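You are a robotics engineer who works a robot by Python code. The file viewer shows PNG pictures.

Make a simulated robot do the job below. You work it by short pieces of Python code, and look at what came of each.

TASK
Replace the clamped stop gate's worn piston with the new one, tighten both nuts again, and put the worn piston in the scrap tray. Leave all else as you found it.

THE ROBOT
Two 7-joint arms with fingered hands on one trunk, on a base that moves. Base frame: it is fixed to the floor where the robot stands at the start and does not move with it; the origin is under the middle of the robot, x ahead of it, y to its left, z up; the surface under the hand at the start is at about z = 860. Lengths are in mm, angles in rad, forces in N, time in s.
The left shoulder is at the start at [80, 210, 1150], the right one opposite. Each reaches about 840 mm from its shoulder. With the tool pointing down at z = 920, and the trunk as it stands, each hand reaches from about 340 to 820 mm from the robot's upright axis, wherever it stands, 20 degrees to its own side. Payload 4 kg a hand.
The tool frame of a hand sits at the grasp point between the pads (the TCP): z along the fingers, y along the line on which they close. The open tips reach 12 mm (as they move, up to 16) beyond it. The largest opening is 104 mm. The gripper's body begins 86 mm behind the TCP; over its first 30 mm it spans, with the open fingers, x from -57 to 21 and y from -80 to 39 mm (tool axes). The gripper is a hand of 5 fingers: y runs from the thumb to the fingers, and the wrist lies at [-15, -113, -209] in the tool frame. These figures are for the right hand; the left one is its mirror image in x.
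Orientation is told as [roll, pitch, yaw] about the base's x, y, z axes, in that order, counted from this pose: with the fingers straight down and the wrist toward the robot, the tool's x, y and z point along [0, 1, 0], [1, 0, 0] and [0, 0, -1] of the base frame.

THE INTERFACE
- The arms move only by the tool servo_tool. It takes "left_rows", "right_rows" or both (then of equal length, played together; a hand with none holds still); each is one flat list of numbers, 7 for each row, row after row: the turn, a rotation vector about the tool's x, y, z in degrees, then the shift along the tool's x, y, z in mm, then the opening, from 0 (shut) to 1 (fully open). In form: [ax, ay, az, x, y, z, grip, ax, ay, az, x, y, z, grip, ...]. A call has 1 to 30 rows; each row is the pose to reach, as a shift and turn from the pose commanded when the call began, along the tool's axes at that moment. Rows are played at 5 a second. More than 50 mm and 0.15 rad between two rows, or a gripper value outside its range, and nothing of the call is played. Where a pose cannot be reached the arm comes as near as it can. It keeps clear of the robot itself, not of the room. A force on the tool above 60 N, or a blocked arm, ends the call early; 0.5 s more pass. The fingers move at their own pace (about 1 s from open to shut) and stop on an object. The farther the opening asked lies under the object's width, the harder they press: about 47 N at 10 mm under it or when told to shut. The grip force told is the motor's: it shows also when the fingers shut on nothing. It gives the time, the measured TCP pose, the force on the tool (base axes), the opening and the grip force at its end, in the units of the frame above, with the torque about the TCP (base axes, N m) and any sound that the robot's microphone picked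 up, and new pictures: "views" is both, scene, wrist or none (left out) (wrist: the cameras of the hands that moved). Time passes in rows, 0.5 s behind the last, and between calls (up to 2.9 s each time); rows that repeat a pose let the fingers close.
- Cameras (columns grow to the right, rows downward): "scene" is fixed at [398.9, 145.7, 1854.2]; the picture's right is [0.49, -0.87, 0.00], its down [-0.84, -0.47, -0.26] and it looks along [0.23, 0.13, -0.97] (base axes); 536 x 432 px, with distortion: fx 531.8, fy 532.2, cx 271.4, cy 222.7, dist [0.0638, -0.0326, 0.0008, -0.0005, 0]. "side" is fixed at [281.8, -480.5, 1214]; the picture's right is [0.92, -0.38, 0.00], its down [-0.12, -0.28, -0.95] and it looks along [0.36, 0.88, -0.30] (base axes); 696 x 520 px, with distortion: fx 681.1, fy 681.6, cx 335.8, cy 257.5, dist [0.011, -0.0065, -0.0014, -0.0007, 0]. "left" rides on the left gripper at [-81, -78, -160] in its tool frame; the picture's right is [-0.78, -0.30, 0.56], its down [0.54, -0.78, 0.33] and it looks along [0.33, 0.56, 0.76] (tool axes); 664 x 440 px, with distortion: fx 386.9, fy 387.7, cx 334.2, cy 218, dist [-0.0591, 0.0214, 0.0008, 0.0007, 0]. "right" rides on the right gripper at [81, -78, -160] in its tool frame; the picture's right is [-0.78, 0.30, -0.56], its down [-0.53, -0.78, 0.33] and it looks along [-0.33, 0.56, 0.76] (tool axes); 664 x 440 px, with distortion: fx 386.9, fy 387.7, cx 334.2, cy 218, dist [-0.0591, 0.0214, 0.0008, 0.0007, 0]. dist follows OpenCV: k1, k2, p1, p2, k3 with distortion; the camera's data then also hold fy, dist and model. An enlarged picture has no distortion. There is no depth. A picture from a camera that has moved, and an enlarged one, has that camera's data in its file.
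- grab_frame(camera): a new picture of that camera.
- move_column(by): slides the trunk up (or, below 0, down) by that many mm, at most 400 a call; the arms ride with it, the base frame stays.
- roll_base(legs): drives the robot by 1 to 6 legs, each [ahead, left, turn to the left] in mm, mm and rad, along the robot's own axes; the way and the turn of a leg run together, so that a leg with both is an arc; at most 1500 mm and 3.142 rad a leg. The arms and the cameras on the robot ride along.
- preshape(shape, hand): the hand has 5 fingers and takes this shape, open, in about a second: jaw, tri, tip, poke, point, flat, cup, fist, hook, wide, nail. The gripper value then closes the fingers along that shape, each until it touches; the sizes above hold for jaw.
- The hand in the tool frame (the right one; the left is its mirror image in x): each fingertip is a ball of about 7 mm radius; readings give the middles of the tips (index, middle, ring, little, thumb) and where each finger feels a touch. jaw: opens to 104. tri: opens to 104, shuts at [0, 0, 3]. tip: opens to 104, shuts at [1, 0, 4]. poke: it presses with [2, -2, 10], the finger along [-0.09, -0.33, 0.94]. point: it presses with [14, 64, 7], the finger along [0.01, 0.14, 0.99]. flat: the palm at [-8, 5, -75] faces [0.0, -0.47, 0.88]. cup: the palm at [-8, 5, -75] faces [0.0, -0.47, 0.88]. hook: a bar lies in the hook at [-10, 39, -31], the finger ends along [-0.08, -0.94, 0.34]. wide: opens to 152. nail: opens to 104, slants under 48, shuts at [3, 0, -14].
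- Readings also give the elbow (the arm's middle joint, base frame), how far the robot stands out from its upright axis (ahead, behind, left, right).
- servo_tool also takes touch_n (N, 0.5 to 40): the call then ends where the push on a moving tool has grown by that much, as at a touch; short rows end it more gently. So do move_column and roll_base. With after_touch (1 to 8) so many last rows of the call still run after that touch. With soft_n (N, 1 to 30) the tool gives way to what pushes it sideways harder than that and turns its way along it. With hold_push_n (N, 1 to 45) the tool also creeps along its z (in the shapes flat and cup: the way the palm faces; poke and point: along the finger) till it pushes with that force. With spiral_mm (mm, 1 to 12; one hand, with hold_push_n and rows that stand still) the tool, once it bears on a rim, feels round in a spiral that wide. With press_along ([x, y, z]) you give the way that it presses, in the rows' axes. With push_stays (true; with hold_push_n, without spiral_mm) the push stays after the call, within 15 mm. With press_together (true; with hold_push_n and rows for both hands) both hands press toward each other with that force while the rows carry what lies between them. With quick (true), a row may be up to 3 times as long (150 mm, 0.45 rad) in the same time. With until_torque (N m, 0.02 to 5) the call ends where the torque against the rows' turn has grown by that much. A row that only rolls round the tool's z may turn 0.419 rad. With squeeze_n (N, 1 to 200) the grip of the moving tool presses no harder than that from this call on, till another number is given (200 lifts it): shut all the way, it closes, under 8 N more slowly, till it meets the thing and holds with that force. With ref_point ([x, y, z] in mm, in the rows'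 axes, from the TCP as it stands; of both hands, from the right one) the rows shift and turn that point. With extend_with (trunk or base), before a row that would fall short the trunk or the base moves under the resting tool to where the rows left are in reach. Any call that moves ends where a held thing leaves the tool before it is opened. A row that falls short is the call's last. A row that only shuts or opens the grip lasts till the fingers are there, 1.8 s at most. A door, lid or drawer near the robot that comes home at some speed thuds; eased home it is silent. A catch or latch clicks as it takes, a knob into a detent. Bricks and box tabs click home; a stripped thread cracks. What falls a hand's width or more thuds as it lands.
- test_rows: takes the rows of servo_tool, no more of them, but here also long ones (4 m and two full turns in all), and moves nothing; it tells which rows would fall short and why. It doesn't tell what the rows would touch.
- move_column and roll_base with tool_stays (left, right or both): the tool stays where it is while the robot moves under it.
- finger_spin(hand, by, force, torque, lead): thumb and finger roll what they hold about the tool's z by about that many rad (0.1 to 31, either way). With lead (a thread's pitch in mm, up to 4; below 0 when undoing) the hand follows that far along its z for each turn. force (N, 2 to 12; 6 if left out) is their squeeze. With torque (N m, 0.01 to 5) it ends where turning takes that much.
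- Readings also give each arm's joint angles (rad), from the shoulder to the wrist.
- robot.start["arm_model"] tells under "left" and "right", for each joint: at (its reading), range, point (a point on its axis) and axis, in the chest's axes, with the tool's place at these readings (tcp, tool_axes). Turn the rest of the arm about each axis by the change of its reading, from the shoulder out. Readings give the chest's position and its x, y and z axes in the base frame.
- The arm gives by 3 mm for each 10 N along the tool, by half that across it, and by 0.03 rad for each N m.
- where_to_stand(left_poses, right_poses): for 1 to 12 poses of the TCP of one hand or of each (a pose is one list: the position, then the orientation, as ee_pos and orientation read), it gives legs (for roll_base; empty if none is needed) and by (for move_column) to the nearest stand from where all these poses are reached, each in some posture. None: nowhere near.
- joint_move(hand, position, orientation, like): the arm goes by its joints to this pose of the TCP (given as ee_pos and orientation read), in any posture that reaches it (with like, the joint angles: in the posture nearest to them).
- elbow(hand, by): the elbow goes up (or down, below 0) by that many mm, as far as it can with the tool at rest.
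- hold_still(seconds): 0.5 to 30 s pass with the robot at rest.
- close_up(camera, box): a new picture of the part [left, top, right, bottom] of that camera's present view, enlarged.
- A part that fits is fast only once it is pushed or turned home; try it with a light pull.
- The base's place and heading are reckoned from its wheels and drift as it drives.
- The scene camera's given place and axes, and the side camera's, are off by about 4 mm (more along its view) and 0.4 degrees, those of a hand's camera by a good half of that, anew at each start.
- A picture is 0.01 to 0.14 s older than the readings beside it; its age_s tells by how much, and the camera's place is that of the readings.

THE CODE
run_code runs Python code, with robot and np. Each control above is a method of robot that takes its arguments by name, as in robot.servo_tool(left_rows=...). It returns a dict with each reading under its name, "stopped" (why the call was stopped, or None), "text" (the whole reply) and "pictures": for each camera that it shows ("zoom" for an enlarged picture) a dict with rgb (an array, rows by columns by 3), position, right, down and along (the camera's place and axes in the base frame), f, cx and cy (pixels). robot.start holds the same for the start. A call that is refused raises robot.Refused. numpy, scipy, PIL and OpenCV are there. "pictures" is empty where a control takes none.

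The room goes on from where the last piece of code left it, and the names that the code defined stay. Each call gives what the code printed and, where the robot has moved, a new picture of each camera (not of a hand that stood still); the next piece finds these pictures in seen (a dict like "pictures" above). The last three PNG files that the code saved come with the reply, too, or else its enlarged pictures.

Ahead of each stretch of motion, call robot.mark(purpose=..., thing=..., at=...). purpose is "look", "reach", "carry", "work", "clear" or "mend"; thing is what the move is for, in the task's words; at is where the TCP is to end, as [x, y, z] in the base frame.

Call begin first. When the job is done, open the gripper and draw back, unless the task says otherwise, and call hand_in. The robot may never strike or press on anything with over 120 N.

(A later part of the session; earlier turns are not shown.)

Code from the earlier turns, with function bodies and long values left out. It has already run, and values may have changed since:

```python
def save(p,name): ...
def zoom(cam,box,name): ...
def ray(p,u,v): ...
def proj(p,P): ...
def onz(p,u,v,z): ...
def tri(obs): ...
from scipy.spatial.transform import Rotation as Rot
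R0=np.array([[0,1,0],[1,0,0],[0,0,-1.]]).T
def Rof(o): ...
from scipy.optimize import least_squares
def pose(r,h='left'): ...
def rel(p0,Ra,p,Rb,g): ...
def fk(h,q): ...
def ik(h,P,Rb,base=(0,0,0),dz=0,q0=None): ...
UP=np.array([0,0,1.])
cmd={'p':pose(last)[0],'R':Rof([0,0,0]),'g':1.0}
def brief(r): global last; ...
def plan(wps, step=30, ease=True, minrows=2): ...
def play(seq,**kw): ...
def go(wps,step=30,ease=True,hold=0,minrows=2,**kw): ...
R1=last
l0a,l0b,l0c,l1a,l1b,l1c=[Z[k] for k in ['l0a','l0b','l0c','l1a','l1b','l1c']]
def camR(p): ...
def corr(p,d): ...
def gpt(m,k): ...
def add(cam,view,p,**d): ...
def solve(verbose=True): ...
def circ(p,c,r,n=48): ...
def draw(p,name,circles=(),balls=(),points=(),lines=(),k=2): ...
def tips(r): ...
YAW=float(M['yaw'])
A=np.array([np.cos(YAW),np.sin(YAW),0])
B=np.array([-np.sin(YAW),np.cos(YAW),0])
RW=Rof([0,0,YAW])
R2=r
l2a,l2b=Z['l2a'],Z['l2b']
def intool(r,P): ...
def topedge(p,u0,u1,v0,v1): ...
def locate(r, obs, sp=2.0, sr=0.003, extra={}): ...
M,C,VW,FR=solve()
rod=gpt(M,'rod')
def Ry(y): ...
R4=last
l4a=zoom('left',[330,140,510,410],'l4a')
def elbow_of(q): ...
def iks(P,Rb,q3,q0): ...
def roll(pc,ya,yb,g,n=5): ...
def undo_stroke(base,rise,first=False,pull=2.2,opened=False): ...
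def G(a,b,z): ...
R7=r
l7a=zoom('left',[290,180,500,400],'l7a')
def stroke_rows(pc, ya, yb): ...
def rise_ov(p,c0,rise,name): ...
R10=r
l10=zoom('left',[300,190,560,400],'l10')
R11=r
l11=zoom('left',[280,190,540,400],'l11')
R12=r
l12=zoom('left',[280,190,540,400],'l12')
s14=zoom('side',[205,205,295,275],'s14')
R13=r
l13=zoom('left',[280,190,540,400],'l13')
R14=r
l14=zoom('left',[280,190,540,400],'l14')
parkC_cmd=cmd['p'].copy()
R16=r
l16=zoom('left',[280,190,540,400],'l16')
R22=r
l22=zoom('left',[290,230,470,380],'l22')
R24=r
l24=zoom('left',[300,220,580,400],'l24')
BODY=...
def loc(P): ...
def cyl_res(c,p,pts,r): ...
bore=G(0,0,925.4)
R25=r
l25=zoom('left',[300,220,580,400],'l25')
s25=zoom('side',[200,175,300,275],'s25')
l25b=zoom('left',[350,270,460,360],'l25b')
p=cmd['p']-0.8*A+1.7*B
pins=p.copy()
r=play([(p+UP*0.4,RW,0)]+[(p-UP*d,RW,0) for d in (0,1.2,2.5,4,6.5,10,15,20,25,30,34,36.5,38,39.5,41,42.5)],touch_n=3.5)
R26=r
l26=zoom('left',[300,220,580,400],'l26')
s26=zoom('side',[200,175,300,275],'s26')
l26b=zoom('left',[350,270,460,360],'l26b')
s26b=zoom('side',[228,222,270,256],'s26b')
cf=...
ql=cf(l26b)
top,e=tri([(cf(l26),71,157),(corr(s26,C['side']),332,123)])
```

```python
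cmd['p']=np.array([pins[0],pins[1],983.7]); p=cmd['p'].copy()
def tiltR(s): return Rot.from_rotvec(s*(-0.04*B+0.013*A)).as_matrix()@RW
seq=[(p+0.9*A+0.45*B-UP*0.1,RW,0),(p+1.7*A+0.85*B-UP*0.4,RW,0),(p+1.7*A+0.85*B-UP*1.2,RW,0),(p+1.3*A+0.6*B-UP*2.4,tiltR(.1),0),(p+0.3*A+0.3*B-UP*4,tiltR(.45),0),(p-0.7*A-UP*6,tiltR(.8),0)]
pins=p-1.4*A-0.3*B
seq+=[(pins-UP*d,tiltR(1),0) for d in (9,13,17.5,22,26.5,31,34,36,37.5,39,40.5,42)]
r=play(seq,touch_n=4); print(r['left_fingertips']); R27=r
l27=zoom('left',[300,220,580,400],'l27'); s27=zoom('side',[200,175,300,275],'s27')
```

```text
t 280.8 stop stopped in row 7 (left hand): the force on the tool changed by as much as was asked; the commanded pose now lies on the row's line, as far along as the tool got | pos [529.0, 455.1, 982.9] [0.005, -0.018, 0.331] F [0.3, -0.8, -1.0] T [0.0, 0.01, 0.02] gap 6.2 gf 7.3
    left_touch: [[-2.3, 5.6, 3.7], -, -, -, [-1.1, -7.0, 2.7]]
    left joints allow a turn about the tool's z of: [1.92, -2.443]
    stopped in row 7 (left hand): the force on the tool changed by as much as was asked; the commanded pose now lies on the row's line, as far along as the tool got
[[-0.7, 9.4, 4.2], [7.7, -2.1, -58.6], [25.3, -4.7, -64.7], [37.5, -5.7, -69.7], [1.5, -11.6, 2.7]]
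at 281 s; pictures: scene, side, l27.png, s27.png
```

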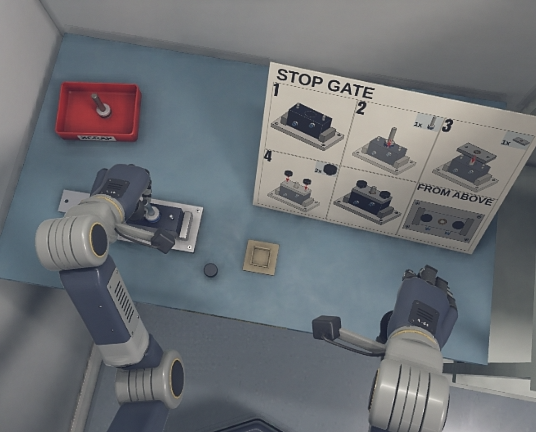

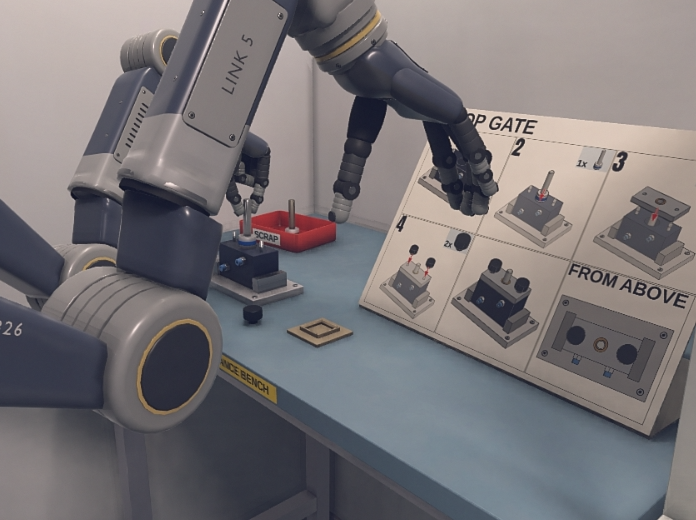

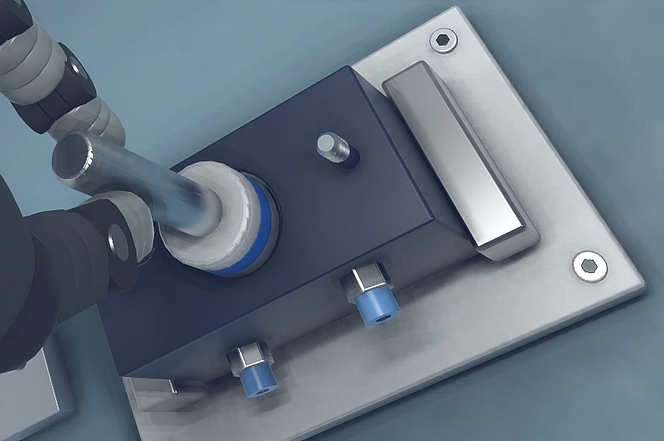

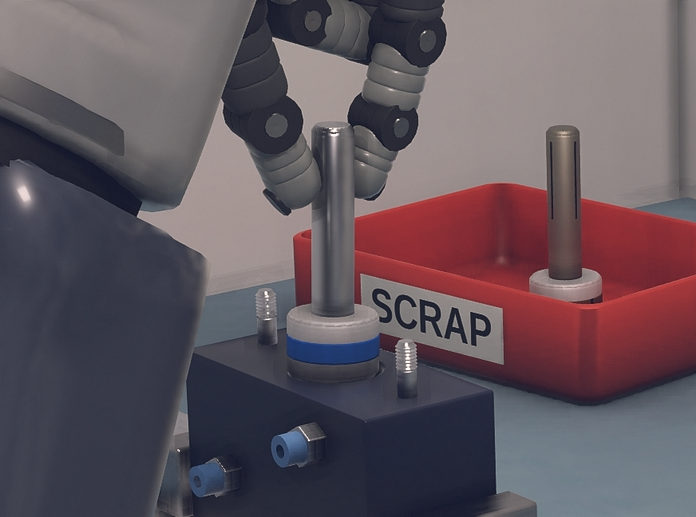

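```python
l27b=zoom('left',[350,270,460,360],'l27b'); s27b=zoom('side',[228,222,270,256],'s27b')
x,cf=locate(R27,[(l27,'screwFR',590,266),(l27,'screwBR',443,40),(l27,'bFR',434,220),(l27,'bBR',348,65),(l27,'bFL',121,375)],extra=BODY)
ql=cf(l27b)
top,e=tri([(cf(l27),70,156),(corr(s27,C['side']),331,125)]); print('top',loc(top),e)
draw(ql,'ov',circles=[(bore,13.5),(bore+UP*16.0,13),(bore+UP*0.3,13)])
```

```text
res [-0.2  0.   0.7  1.1  0.3 -1.8  0.6  0.5 -1.3  0.6] shift [-1.32 -1.8   1.56] rot [ 0.0009  0.0035 -0.0007] tcp [527.7 453.3 984.5]
top [  3.58   1.97 994.6 ] [0.6, 0.6]
at 281 s; pictures: l27b.png, s27b.png, ov.png
```

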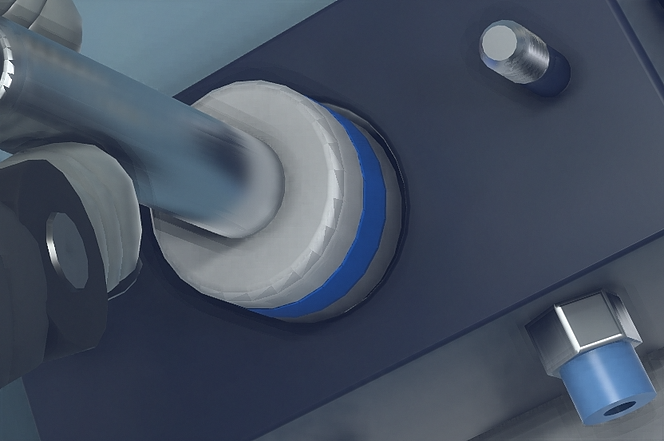

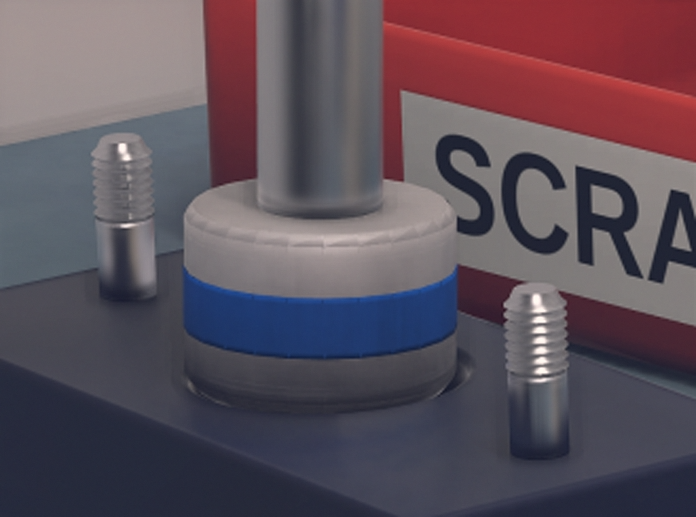

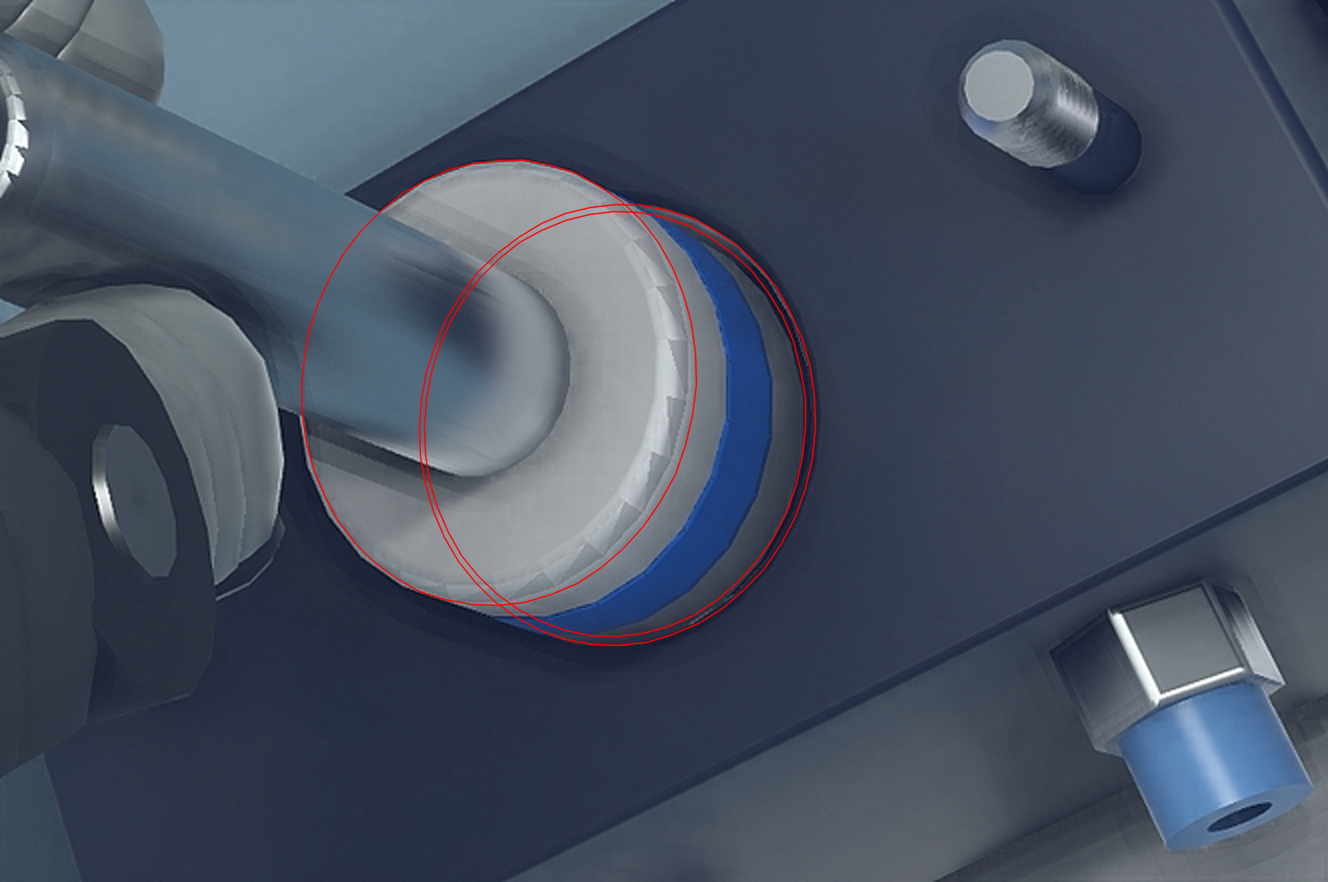

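```python
o=np.array(R27['left_orientation'])-np.array([0.002,0.004,0.004])
cmd['R']=Rof(o); cmd['p']=pose(R27)[0]+np.array([0,0,0]); p=cmd['p'].copy(); Rc=cmd['R'].copy()
dl=-0.047*B+0.026*A
def stp(s,w=(0,0)): return (p+s*(np.cross(dl,UP*58)+0.4*A-0.3*B)+w[0]*A+w[1]*B, Rot.from_rotvec(s*dl).as_matrix()@Rc,0)
seq=[stp(.3),stp(.65),stp(1),stp(1)]+[stp(1,(0.9*np.cos(t),0.9*np.sin(t))) for t in -0.6+np.arange(7)*2*np.pi/6]+[stp(1)]*3
r=play(seq,hold_push_n=2.5,press_along=[float(v) for v in Rc.T@(-UP)]); print(r['left_fingertips']); R28=r
cmd['R']=seq[-1][1]
l28=zoom('left',[300,220,580,400],'l28'); s28=zoom('side',[200,175,300,275],'s28')
```

```text
t 283.8 stop None | pos [528.4, 452.5, 969.4] [0.036, -0.075, 0.33] F [0.6, -0.2, -0.1] T [0.0, -0.02, 0.0] gap 6.2 gf 7.0
    left_mean force: [0.16, 0.29, -0.28]
    left_touch: [[-2.5, 4.8, 4.2], -, -, -, [-1.0, -7.1, 3.8]]
    right_mean force: [-0.2, 0.07, -0.09]
    left joints allow a turn about the tool's z of: [2.094, -2.618]
[[-0.7, 9.4, 4.2], [7.7, -2.1, -58.6], [25.3, -4.7, -64.7], [37.5, -5.7, -69.7], [0.2, -11.9, 3.1]]
at 284 s; pictures: scene, left, side, l28.png, s28.png
```

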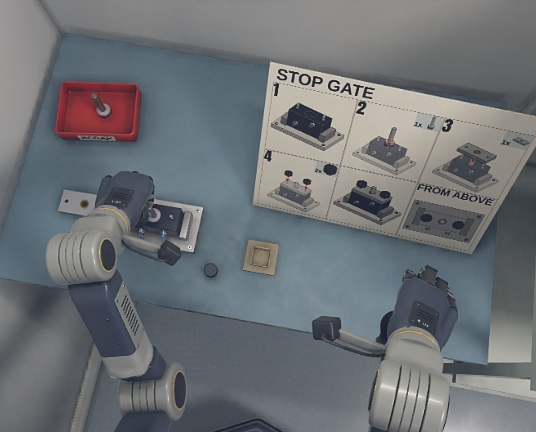

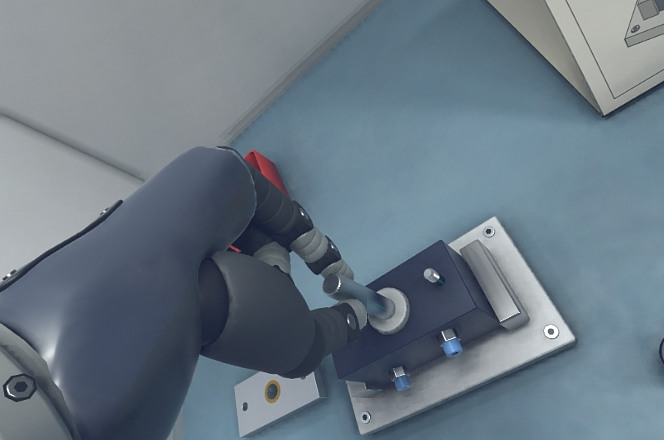

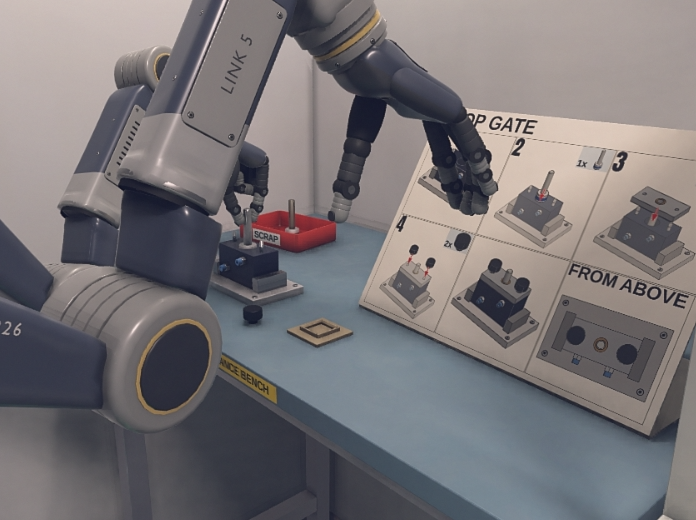

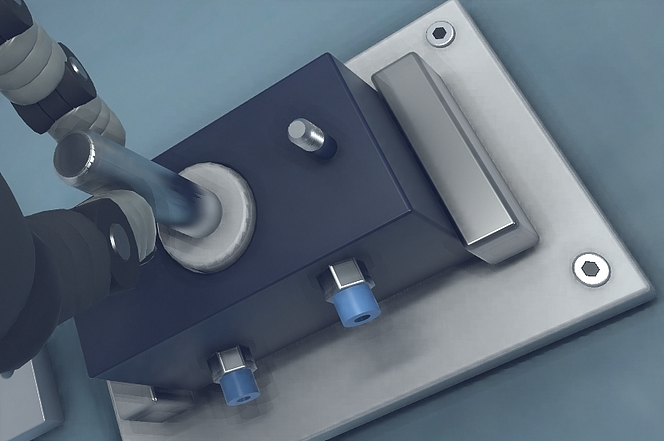

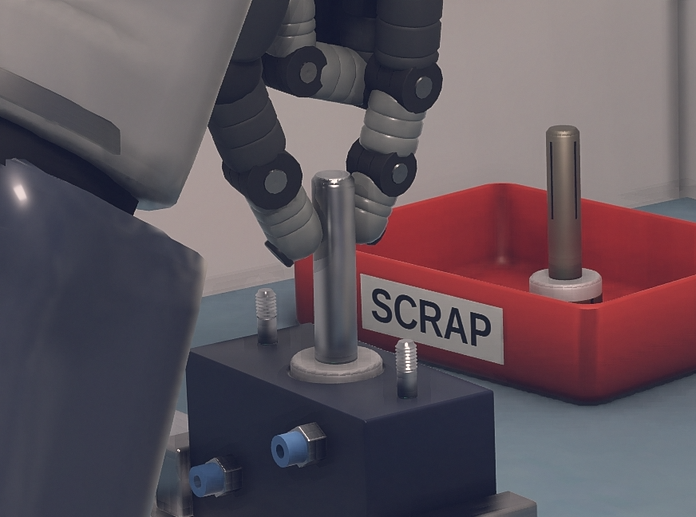

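```python
p=cmd['p']-np.array([0.92,-0.38,0])*0.9; Rc=cmd['R']
r=play([(p-UP*d,Rc,0) for d in (2,6,11,15.5,19,21,22.5,24,25.5,27)],touch_n=4); print(r['left_fingertips']); R29=r
l29=zoom('left',[300,220,580,400],'l29'); s29=zoom('side',[200,175,300,275],'s29')
print(proj(corr(s29,C['side']),rod))
```

```text
t 286.4 stop stopped in row 10 (left hand): the force on the tool changed by as much as was asked; the commanded pose now lies on the row's line, as far along as the tool got | pos [527.8, 453.9, 945.9] [0.036, -0.075, 0.33] F [-1.3, 0.8, 1.4] T [0.0, 0.0, 0.0] gap 7.7 gf 7.0
    left_touch: [[-2.2, 5.7, 3.0], -, -, -, [-1.7, -5.2, 3.1]]
    left joints allow a turn about the tool's z of: [2.094, -2.618]
    stopped in row 10 (left hand): the force on the tool changed by as much as was asked; the commanded pose now lies on the row's line, as far along as the tool got
[[-1.3, 10.1, 4.2], [7.7, -2.1, -58.6], [25.3, -4.7, -64.7], [37.5, -5.7, -69.7], [-1.3, -12.8, 1.9]]
[331.33650597 253.21443924]
at 286 s; pictures: scene, left, side, l29.png, s29.png
```

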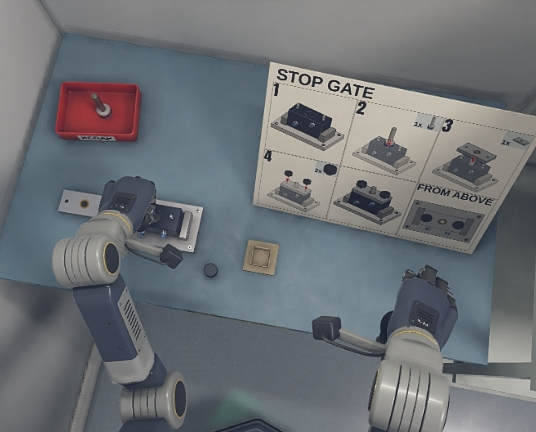

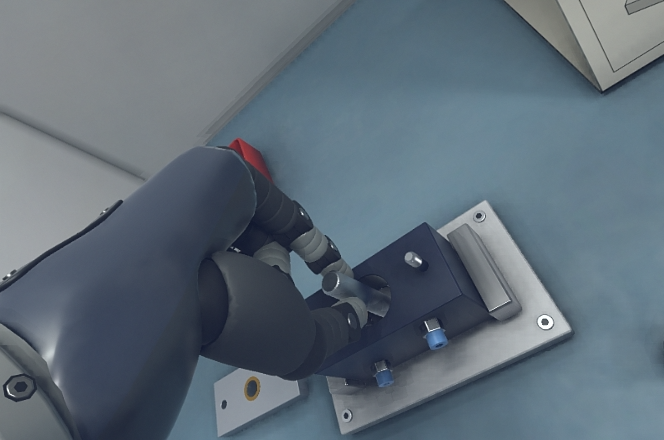

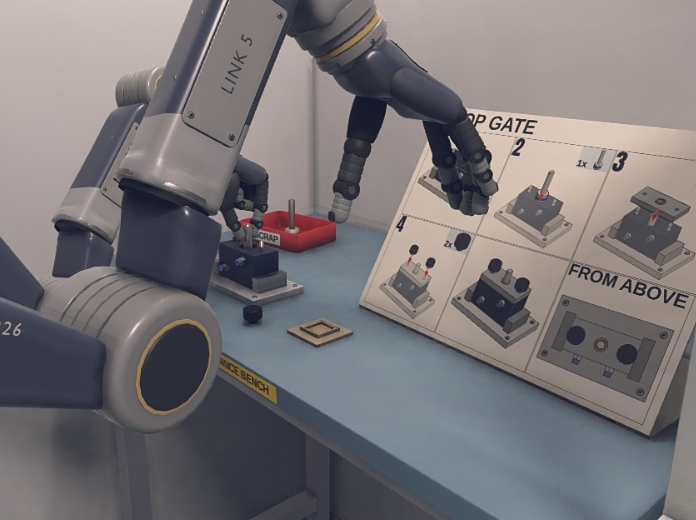

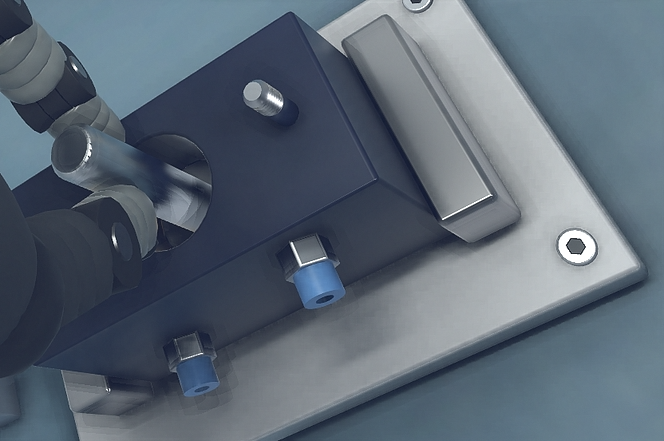

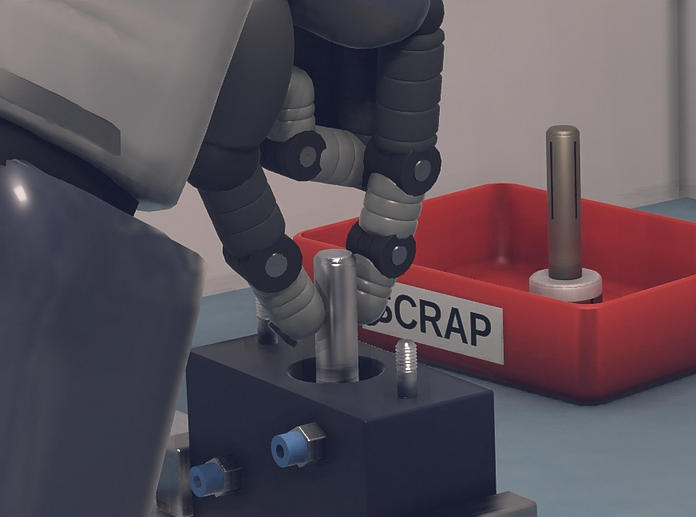

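```python
cmd['p']=pose(R29)[0]+np.array([0.5,1.5,0.8]); p=cmd['p'].copy(); Rc=cmd['R']
robot.mark(purpose='clear',thing='new piston',at=[float(x) for x in p+UP*40])
seq=[(p,Rc,0.3),(p+UP*4,Rc,0.36)]
sv=dict(cmd); cmd['p']=p+UP*4; cmd['g']=.36
seq+=plan([(p+UP*30,Rc,0.45),(G(6,55,985),RW,0.6),(G(13,130,950),RW,0.75),(parkC_cmd+UP*40,RW,0.8)],step=24); cmd.update(sv)
r=play(seq)
robot.mark(purpose='reach',thing='cover plate',at=[float(x) for x in parkC_cmd])
r=robot.preshape(shape='tri',hand='left'); brief(r); cmd['g']=1.0; R30=r
l30=zoom('left',[290,190,620,420],'l30'); s30=zoom('side',[200,200,300,275],'s30')
```

```text
t 290.8 stop None | pos [491.5, 597.8, 911.7] [0.007, -0.011, 0.332] F [0.0, -1.0, 0.2] T [-0.01, 0.03, -0.02] gap 84.4 gf 0.0
    left joints allow a turn about the tool's z of: [1.222, -2.269]
t 291.7 stop None | pos [491.6, 597.7, 911.8] [0.007, -0.011, 0.332] F [0.4, 0.8, 0.8] T [-0.02, 0.0, 0.05] gap 93.9 gf 0.2
at 292 s; pictures: scene, left, side, l30.png, s30.png
```

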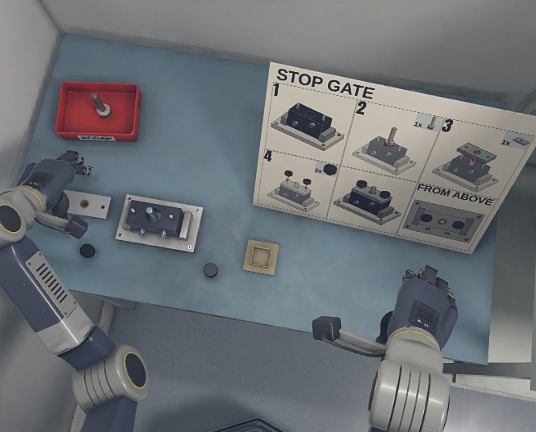

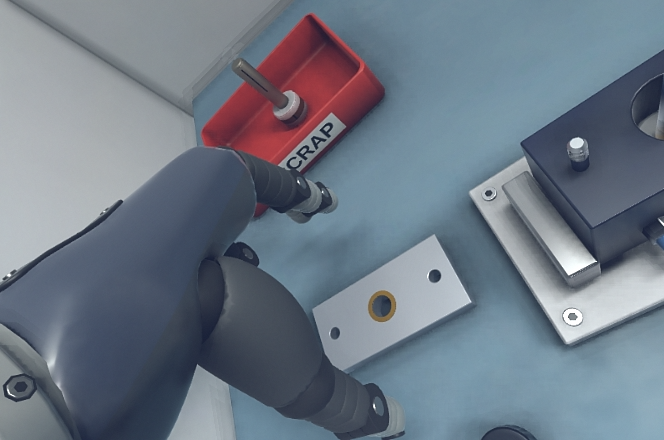

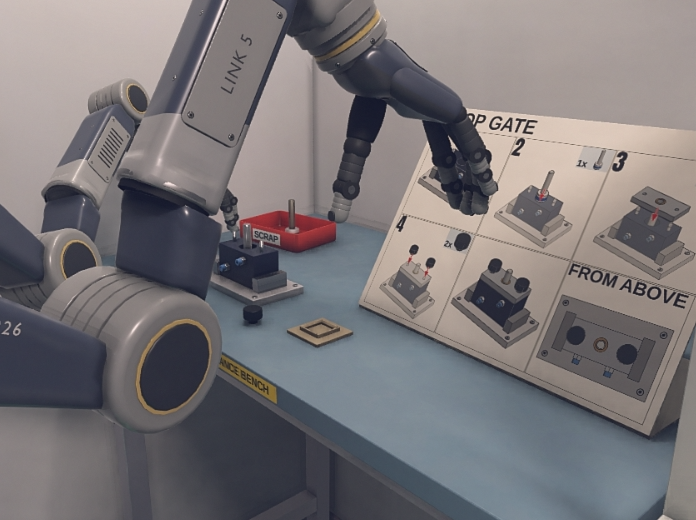

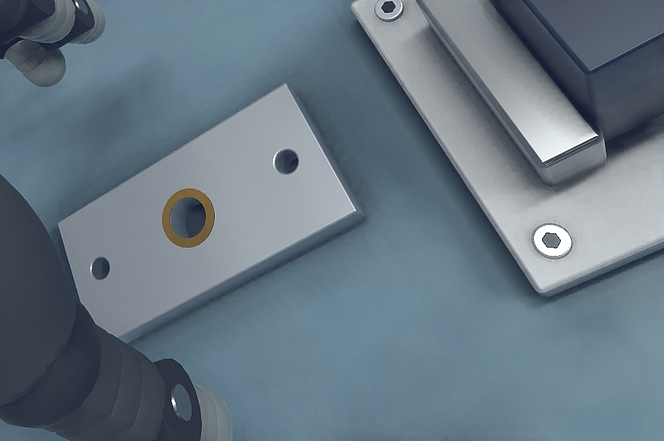

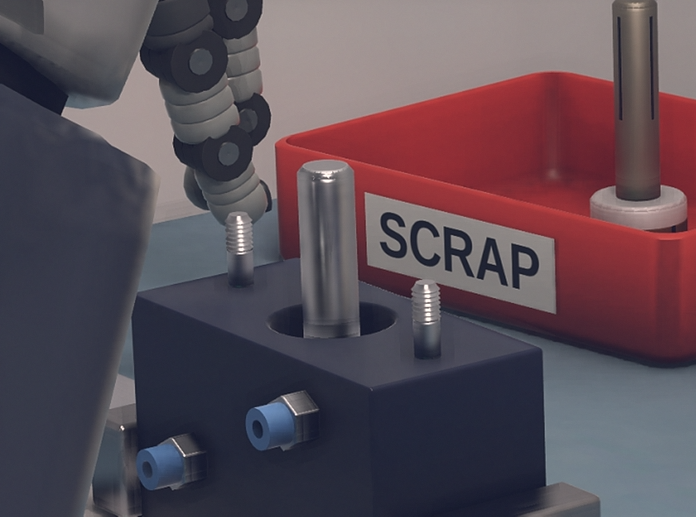

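```python
cmd['R']=Rof([0.008,-0.014,YAW+0.002])
CP={'FR':(-21.47,-45.8),'BR':(21.47,-45.8),'BL':(21.47,45.8),'FL':(-21.47,45.8),'hR':(0,-35.07),'hL':(0,35.07),'c':(0,0)}
def handcam(p): return corr(p,C['left']+np.array([-.36,-.1,.2,0,-.0012,0]))
def fit_cover(obs,c0,flat=0.004,zs=5):
    def Rm(x): return Rot.from_euler('xyz',[x[3],x[4],YAW+x[5]]).as_matrix()
    def res(x):
        o=[]
        for q,k,u,v in obs: o+=list(proj(q,c0+x[:3]+Rm(x)@np.r_[CP[k],0])-[u,v])
        return np.r_[o,x[3:5]/flat,x[2]/zs]
    s=least_squares(res,np.zeros(6),x_scale='jac'); print('res',s.fun.round(1),'centre',(c0+s.x[:3]).round(2),loc(c0+s.x[:3]),'tilt/yaw',s.x[3:].round(4)); return c0+s.x[:3],Rm(s.x)
x,cf=locate(R30,[(l30,'screwFL',552,240),(l30,'screwBL',388,7),(l30,'bFL',587,72)],extra=BODY)
q=cf(l30)
cc,cR=fit_cover([(q,'FR',356,209),(q,'BR',286,83),(q,'BL',57,223),(q,'hR',286,161),(q,'hL',99,268),(q,'c',188,218)],G(15,150,870.5))
true=pose(R30)[0]+x[:3]
print('first grip, in tool:')
q=handcam(l13); c1,R1c=fit_cover([(q,'FR',396,198),(q,'BR',313,38),(q,'hR',312,137),(q,'c',191,213)],pose(R13)[0],flat=0.03); print(intool(R13,c1))
q=handcam(l14); c1,R1c=fit_cover([(q,'FR',396,198),(q,'BR',313,39),(q,'hR',312,138),(q,'c',191,214)],pose(R14)[0],flat=0.03); print(intool(R14,c1))
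print(true,cmd['p'])
```

```text
res [-0.3  0.6  0.7 -0.  -0.2 -0.4] shift [-1.09 -0.79 -0.42] rot [-0.0004  0.0012 -0.0011] tcp [490.5 596.9 911.4]
res [ 0.2  0.7 -0.7 -0.2 -0.1  0.2  0.3 -0.   0.5 -0.1 -0.1 -0.7  0.1  0.2
  0.2] centre [490.9  595.94 871.47] [ 11.75 147.94 871.47] tilt/yaw [0.0005 0.0007 0.0098]
first grip, in tool:
res [ 0.5 -0.2  0.   0.1 -0.5  0.5 -0.1 -0.4 -0.8  0.3 -0.3] centre [527.3  453.52 984.09] [4.2000e-01 1.3800e+00 9.8409e+02] tilt/yaw [-0.0252  0.0102  0.0063]
[-0.2 -1.1  1.4]
res [ 0.5 -0.1 -0.1  0.2 -0.4  0.2  0.  -0.4 -0.7  0.4  0.3] centre [491.83 597.81 872.84] [ 13.23 149.41 872.84] tilt/yaw [-0.02    0.0116  0.0112]
[ 0.1 -0.7 -1.6]
[490.50562204 596.91076676 911.37695677] [493.3188908  598.93806045 912.3       ]
at 292 s; pictures: none, as the robot has not moved
```

```python
Ts=[]
for r_,p_ in [(robot.start,l0a),(R1,l1a),(R2,l2a),(R4,l4a),(R7,l7a),(R10,l10),(R11,l11),(R13,l13),(R14,l14),(R16,l16),(R22,l22),(R24,l24),(R25,l25),(R26,l26),(R27,l27),(R29,l29),(R30,l30)]:
    pp,RR=pose(r_); t=RR.T@(p_['position']-pp); Rm=RR.T@camR(p_); Ts.append((t,Rm)); print(t.round(1),Rot.from_matrix(Ts[0][1].T@Rm).as_rotvec().round(4))
```

```text
[ -80.4  -76.6 -159.7] [ 0. -0.  0.]
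[ -81.8  -77.1 -159.4] [0.0007 0.0002 0.0018]
[ -80.4  -78.2 -159.3] [0.0027 0.002  0.0003]
[ -81.4  -77.1 -160. ] [-0.0007 -0.0009  0.0002]
[ -79.4  -78.6 -158.9] [-0.0016 -0.0028 -0.0018]
[ -81.1  -80.1 -160.4] [0.0027 0.0005 0.0012]
[ -80.7  -78.2 -160.9] [0.0024 0.0013 0.0009]
[ -80.8  -78.7 -158.5] [ 0.0006 -0.0001 -0.0005]
[ -80.7  -78.  -161.7] [ 0.0002 -0.0007  0.0004]
[ -79.9  -74.7 -158.2] [-0.0017  0.0033 -0.0006]
[ -79.9  -77.1 -158.5] [0.0021 0.0015 0.0011]
[ -80.4  -76.9 -160.4] [ 0.0029 -0.001   0.0003]
[ -79.3  -77.5 -159.1] [0.0015 0.0021 0.0014]
[ -79.7  -76.2 -161.5] [0.0026 0.0012 0.0003]
[ -79.7  -76.7 -159.6] [0.0023 0.0005 0.0013]
[ -79.4  -77.1 -158.6] [-0.0003  0.0029 -0.0003]
[ -80.8  -77.3 -160.2] [ 0.0004  0.0032 -0.0013]
at 292 s; pictures: none, as the robot has not moved
```

```python
tm=np.mean([t for t,_ in Ts],0); Rmm=Rot.from_matrix(np.array([R for _,R in Ts])).mean().as_matrix()
MNT=handcam({'position':tm,'right':Rmm[:,0],'down':Rmm[:,1],'along':Rmm[:,2]})
def tcp_of(q):
    Rt=camR(q)@camR(MNT).T; return q['position']-Rt@MNT['position'],Rt
def ori(Rt): return Rot.from_matrix(Rt@R0.T).as_euler('xyz').round(4)
q=handcam(l13); tp,Rt=tcp_of(q); c1,R1c=fit_cover([(q,'FR',396,198),(q,'BR',313,38),(q,'hR',312,137),(q,'c',191,213)],tp,flat=0.03); print('in tool',(Rt.T@(c1-tp)).round(2))
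tp,Rt=tcp_of(cf(l30)); print(tp,ori(Rt))
tgt=np.array([cc[0],cc[1],873.5])+0.6*A
RC=Rof([0,0,YAW+0.008])
d=tgt-tp; print(d)
p=cmd['p']+d
r=go([(p+UP*18,RC,0.66),(p,RC,0.56)],step=11); print(r['left_fingertips']); R31=r
l31=zoom('left',[280,190,540,400],'l31'); l31b=zoom('left',[440,100,664,340],'l31b')
```

```text
res [ 0.5 -0.2 -0.   0.1 -0.5  0.5 -0.1 -0.4 -0.8  0.3 -0.1] centre [527.32 453.54 984.05] [4.4000e-01 1.4000e+00 9.8405e+02] tilt/yaw [-0.0251  0.0098  0.0063]
in tool [0.07 0.16 0.35]
[490.68818953 596.11137432 911.61243133] [ 0.0044 -0.0085  0.3315]
[ 7.81928930e-01  2.11593162e-02 -3.81124313e+01]
t 295.5 stop None | pos [491.2, 597.3, 874.7] [0.002, 0.008, 0.331] F [0.3, 0.4, 0.3] T [0.0, -0.02, -0.01] gap 62.2 gf 3.9
    left joints allow a turn about the tool's z of: [1.047, -2.269]
[[-8.1, 37.5, 4.1], [9.1, 38.4, 4.9], [25.3, -6.5, -56.2], [35.6, -9.4, -61.6], [-0.7, -37.0, 3.3]]
at 295 s; pictures: scene, left, side, l31.png, l31b.png
```

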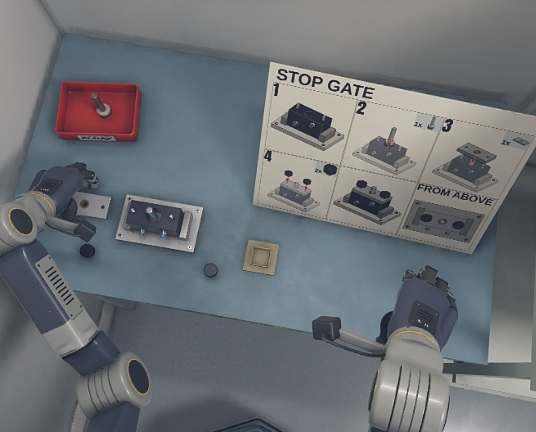

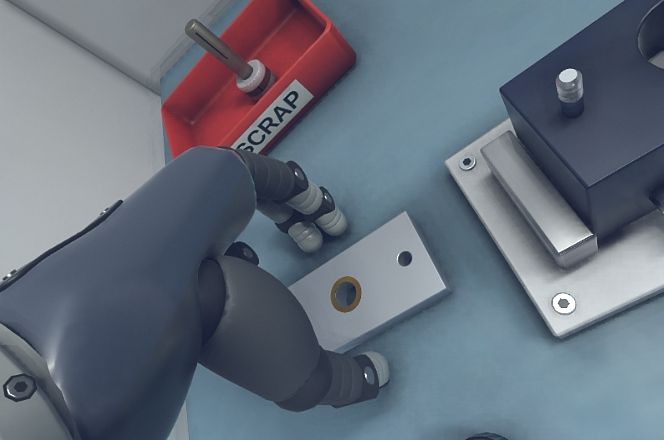

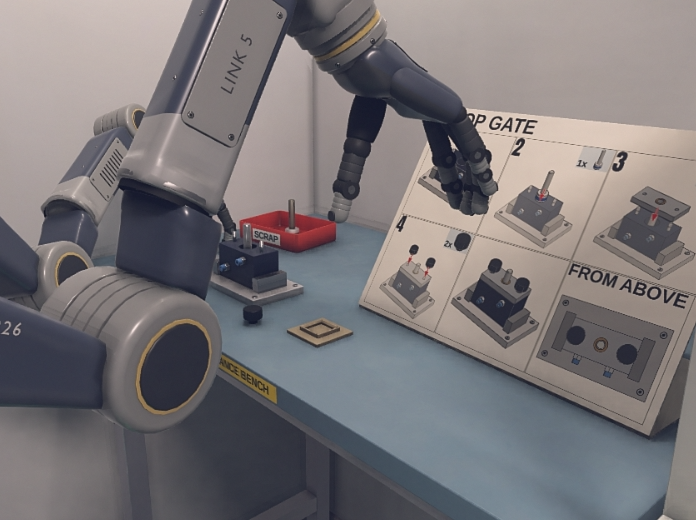

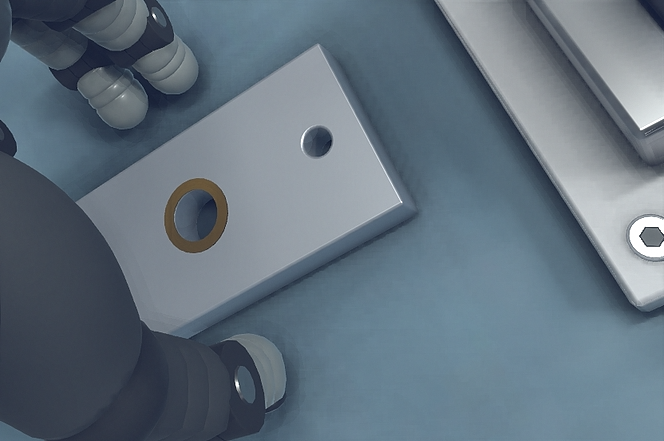

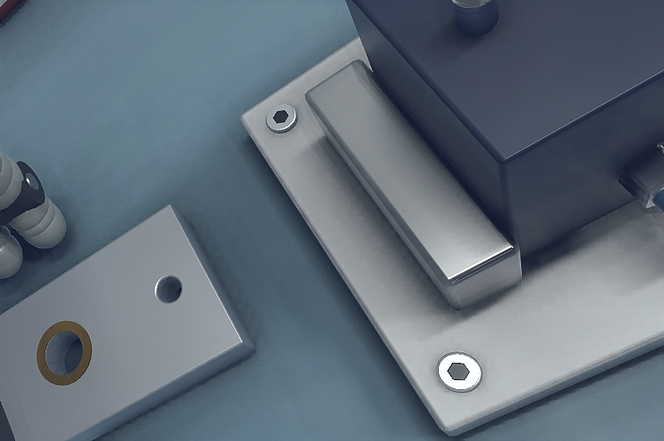

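```python
p=cmd['p']-UP*1.7
r=play([(p,RC,0.47),(p,RC,0.0),(p,RC,0.0),(p,RC,0.0)],squeeze_n=14); print(r['left_fingertips']); R32=r
l32=zoom('left',[280,190,540,400],'l32')
```

```text
t 297.2 stop None | pos [492.2, 597.1, 873.0] [0.002, 0.007, 0.331] F [-0.2, -0.2, 0.7] T [-0.01, 0.02, 0.01] gap 38.1 gf 14.4
    left_mean force: [-0.22, 0.14, -0.15]
    left_touch: [[-9.1, 21.3, 4.2], [9.0, 20.9, 4.7], -, -, [-0.3, -22.3, 2.2]]
    right_mean force: [-0.05, 0.1, 0.03]
    left joints allow a turn about the tool's z of: [1.047, -2.269]
[[-8.3, 24.8, 3.9], [9.0, 24.8, 3.7], [25.2, -8.3, -60.3], [35.8, -7.7, -65.5], [0.2, -27.8, 2.6]]
at 297 s; pictures: scene, left, side, l32.png
```

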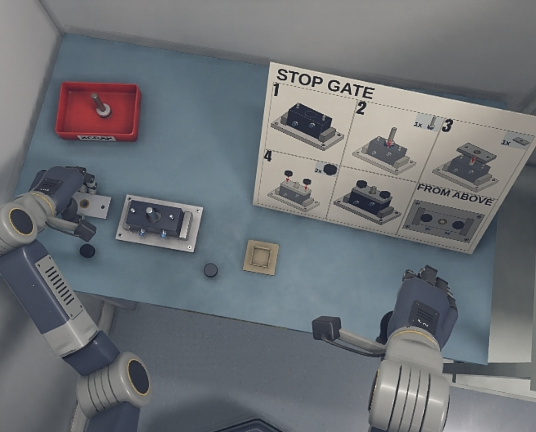

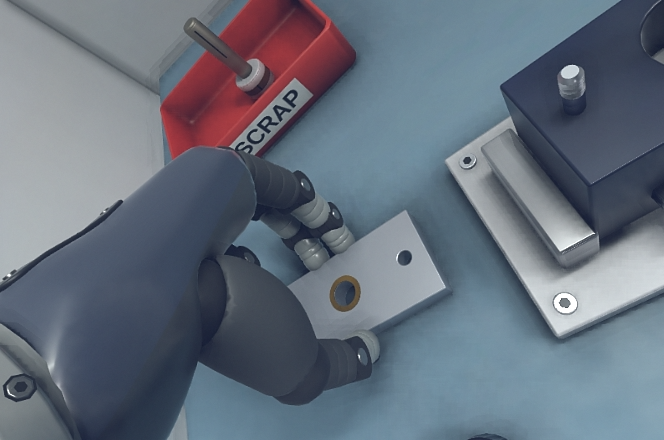

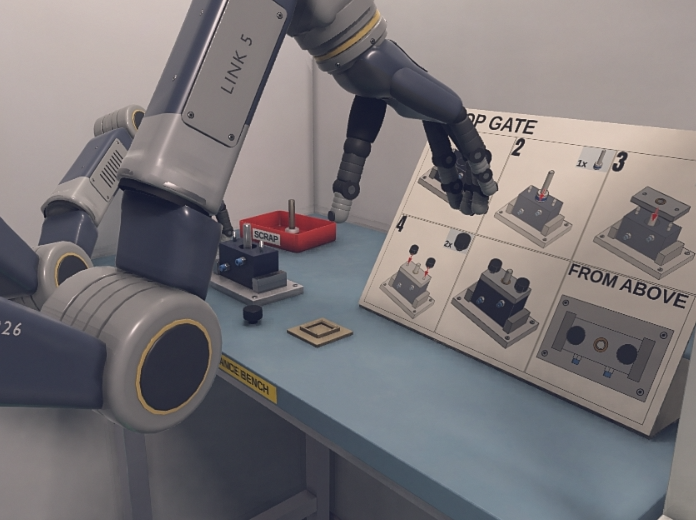

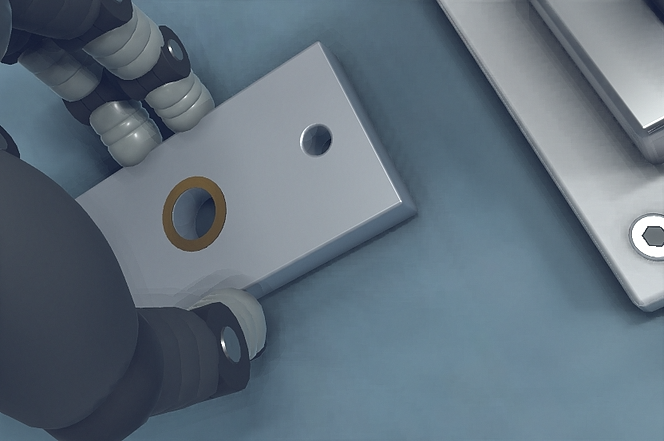

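```python
robot.mark(purpose='carry',thing='cover plate',at=[float(x) for x in G(0,0,937)])
over=G(0,0,976)+np.array([1.0,1.6,0])
p=cmd['p'].copy()
seq=[(p+UP*3,RC,0),(p+UP*10,RC,0)]
sv=dict(cmd); cmd['p']=p+UP*10
seq+=plan([(p+UP*50,RC,0),(G(9,120,975),RC,0),(G(3,50,992),RW,0),(over+UP*11,RW,0),(over,RW,0)],step=18); cmd.update(sv)
r=play(seq); print(r['left_fingertips']); R33=r
l33=zoom('left',[290,190,580,400],'l33'); s33=zoom('side',[205,185,295,270],'s33')
```

```text
t 301.5 stop None | pos [527.7, 450.5, 976.0] [0.002, 0.008, 0.331] F [-0.6, -0.5, -0.7] T [0.01, -0.03, -0.02] gap 36.8 gf 14.4
    left_touch: [[-9.1, 20.4, 3.8], [9.0, 19.6, 4.0], -, -, [0.9, -24.2, 3.1]]
    left joints allow a turn about the tool's z of: [1.92, -2.269]
[[-8.3, 24.8, 3.9], [9.0, 24.8, 3.7], [25.0, -4.0, -65.0], [36.6, -6.0, -71.2], [0.5, -28.2, 3.0]]
at 302 s; pictures: scene, left, side, l33.png, s33.png
```

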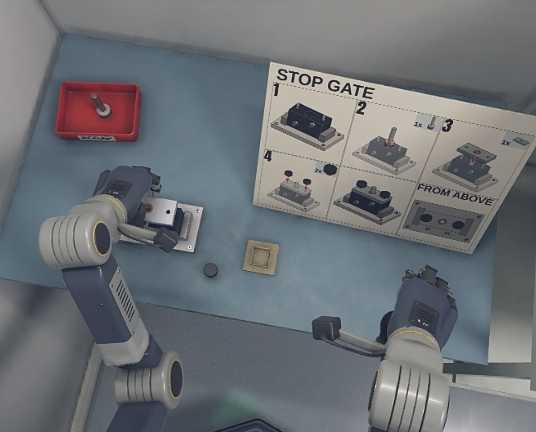

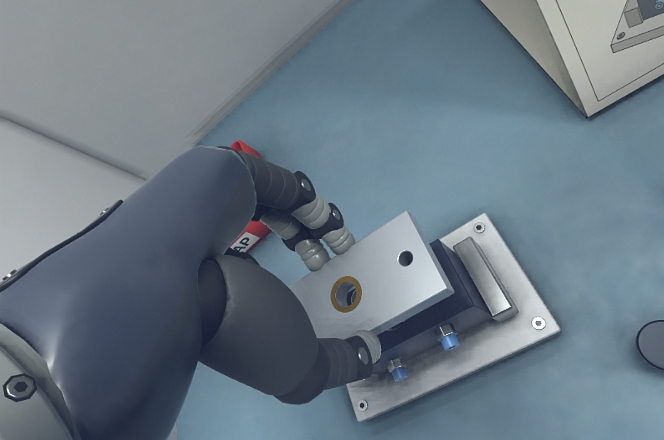

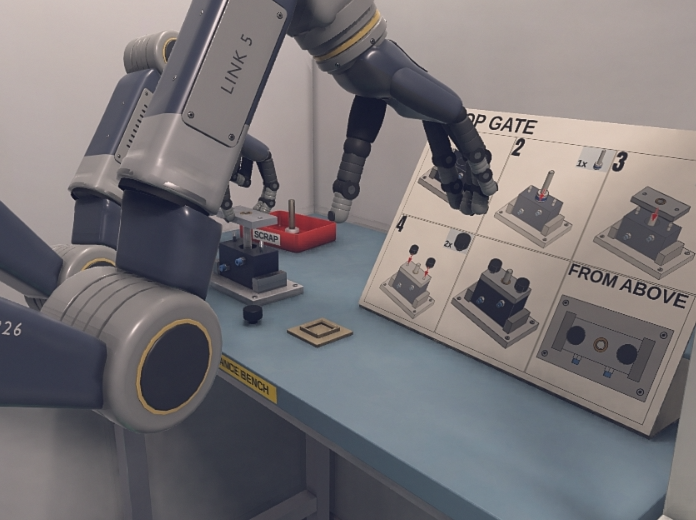

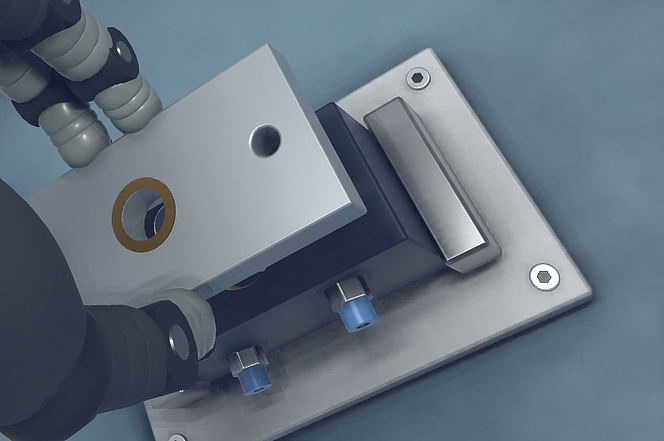

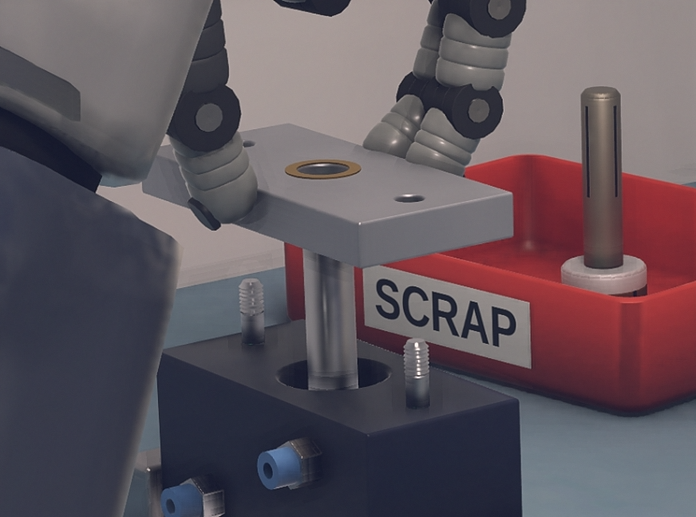

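```python
x,cf=locate(R33,[(l33,'screwFR',544,276),(l33,'screwBR',417,77),(l33,'bFR',406,238),(l33,'bBR',333,101)],extra=BODY)
q=cf(l33); qs=corr(s33,C['side'])
cc,cR=fit_cover([(q,'FR',351,202),(q,'BR',268,43),(q,'hR',265,140),(q,'c',143,215),(qs,'FR',358,222),(qs,'BR',512,193),(qs,'BL',290,124),(qs,'hR',409,199),(qs,'c',323,169)],G(0,0,974),flat=0.03)
print(tcp_of(q)[0],cmd['p'])
print('seated:')
x,cf2=locate(R12,[(l12,'screwFR',581,260),(l12,'screwBR',439,36),(l12,'bFR',413,208),(l12,'rod',134,188)],extra=BODY)
q2=cf2(l12); qs2=corr(s14,C['side'])
c2,_=fit_cover([(q2,'FR',396,196),(q2,'BR',313,38),(q2,'hR',311,137),(q2,'c',190,212),(qs2,'FR',369,323),(qs2,'BR',554,283),(qs2,'BL',286,188),(qs2,'hR',432,291),(qs2,'c',328,253)],G(0,0,935.4),flat=0.03)
print('rod now',proj(corr(s30,C['side']),rod),'seen 325,166')
```

```text
res [ 0.3  0.8  0.4  0.7  0.5 -1.1 -1.2 -0.2] shift [-0.51 -0.24  1.42] rot [-0.0005  0.002   0.0002] tcp [527.2 450.3 977.4]
res [ 0.1  1.1 -0.9  0.4  0.5  2.2  0.1  0.6  1.8 -0.8  0.6  0.1  0.5 -0.6
  0.9 -0.9  0.5  1.   0.1  0.5  0.3] centre [526.18 449.83 975.63] [ -1.83  -1.76 975.63] tilt/yaw [0.0027 0.0144 0.0045]
[526.93780981 450.6042873  976.66202534] [528.34731586 453.68076139 976.        ]
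seated:
res [-0.2 -0.   0.3  0.4  0.6 -1.4 -0.6  1.2] shift [-1.3  -1.41  0.49] rot [-0.0006 -0.0006  0.0017] tcp [527.1 453.  934.8]
res [ 0.3  0.6  0.2  0.3  0.3 -0.4 -0.9 -1.3  2.2  0.3 -0.9 -0.1  0.5  0.5
 -1.3 -0.2 -1.1 -0.2  0.   0.3 -0. ] centre [527.12 452.45 935.35] [-1.0000e-01  4.2000e-01  9.3535e+02] tilt/yaw [0.0002 0.009  0.0066]
rod now [325.76042319 165.18633214] seen 325,166
at 302 s; pictures: none, as the robot has not moved
```

```python
p=cmd['p']+1.6*A+1.8*B; pcov=p.copy(); RC=Rof([0,-0.004,YAW+0.001])
r=play([(p-UP*d,RC,0) for d in (1,3.5,6,8,10,13,17,20.5,23,25,27,30,34,37,39,40.5,42,43.5)],touch_n=5); print(r['left_fingertips']); R34=r
l34=zoom('left',[290,190,580,400],'l34'); s34=zoom('side',[205,185,295,270],'s34')
```

```text
t 305.9 stop stopped in row 18 (left hand): the force on the tool changed by as much as was asked; the commanded pose now lies on the row's line, as far along as the tool got | pos [526.8, 454.4, 936.5] [0.002, 0.001, 0.331] F [1.0, 0.9, 0.7] T [0.01, -0.01, -0.02] gap 37.2 gf 14.5
    left_touch: [[-8.7, 21.3, 4.1], [8.1, 21.7, 3.5], -, -, [-1.2, -22.2, 2.9]]
    left joints allow a turn about the tool's z of: [1.92, -2.443]
    stopped in row 18 (left hand): the force on the tool changed by as much as was asked; the commanded pose now lies on the row's line, as far along as the tool got
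[[-8.3, 24.8, 3.9], [8.1, 24.7, 3.8], [25.0, -4.0, -65.0], [36.6, -6.0, -71.2], [-0.9, -28.4, 2.5]]
at 306 s; pictures: scene, left, side, l34.png, s34.png
```

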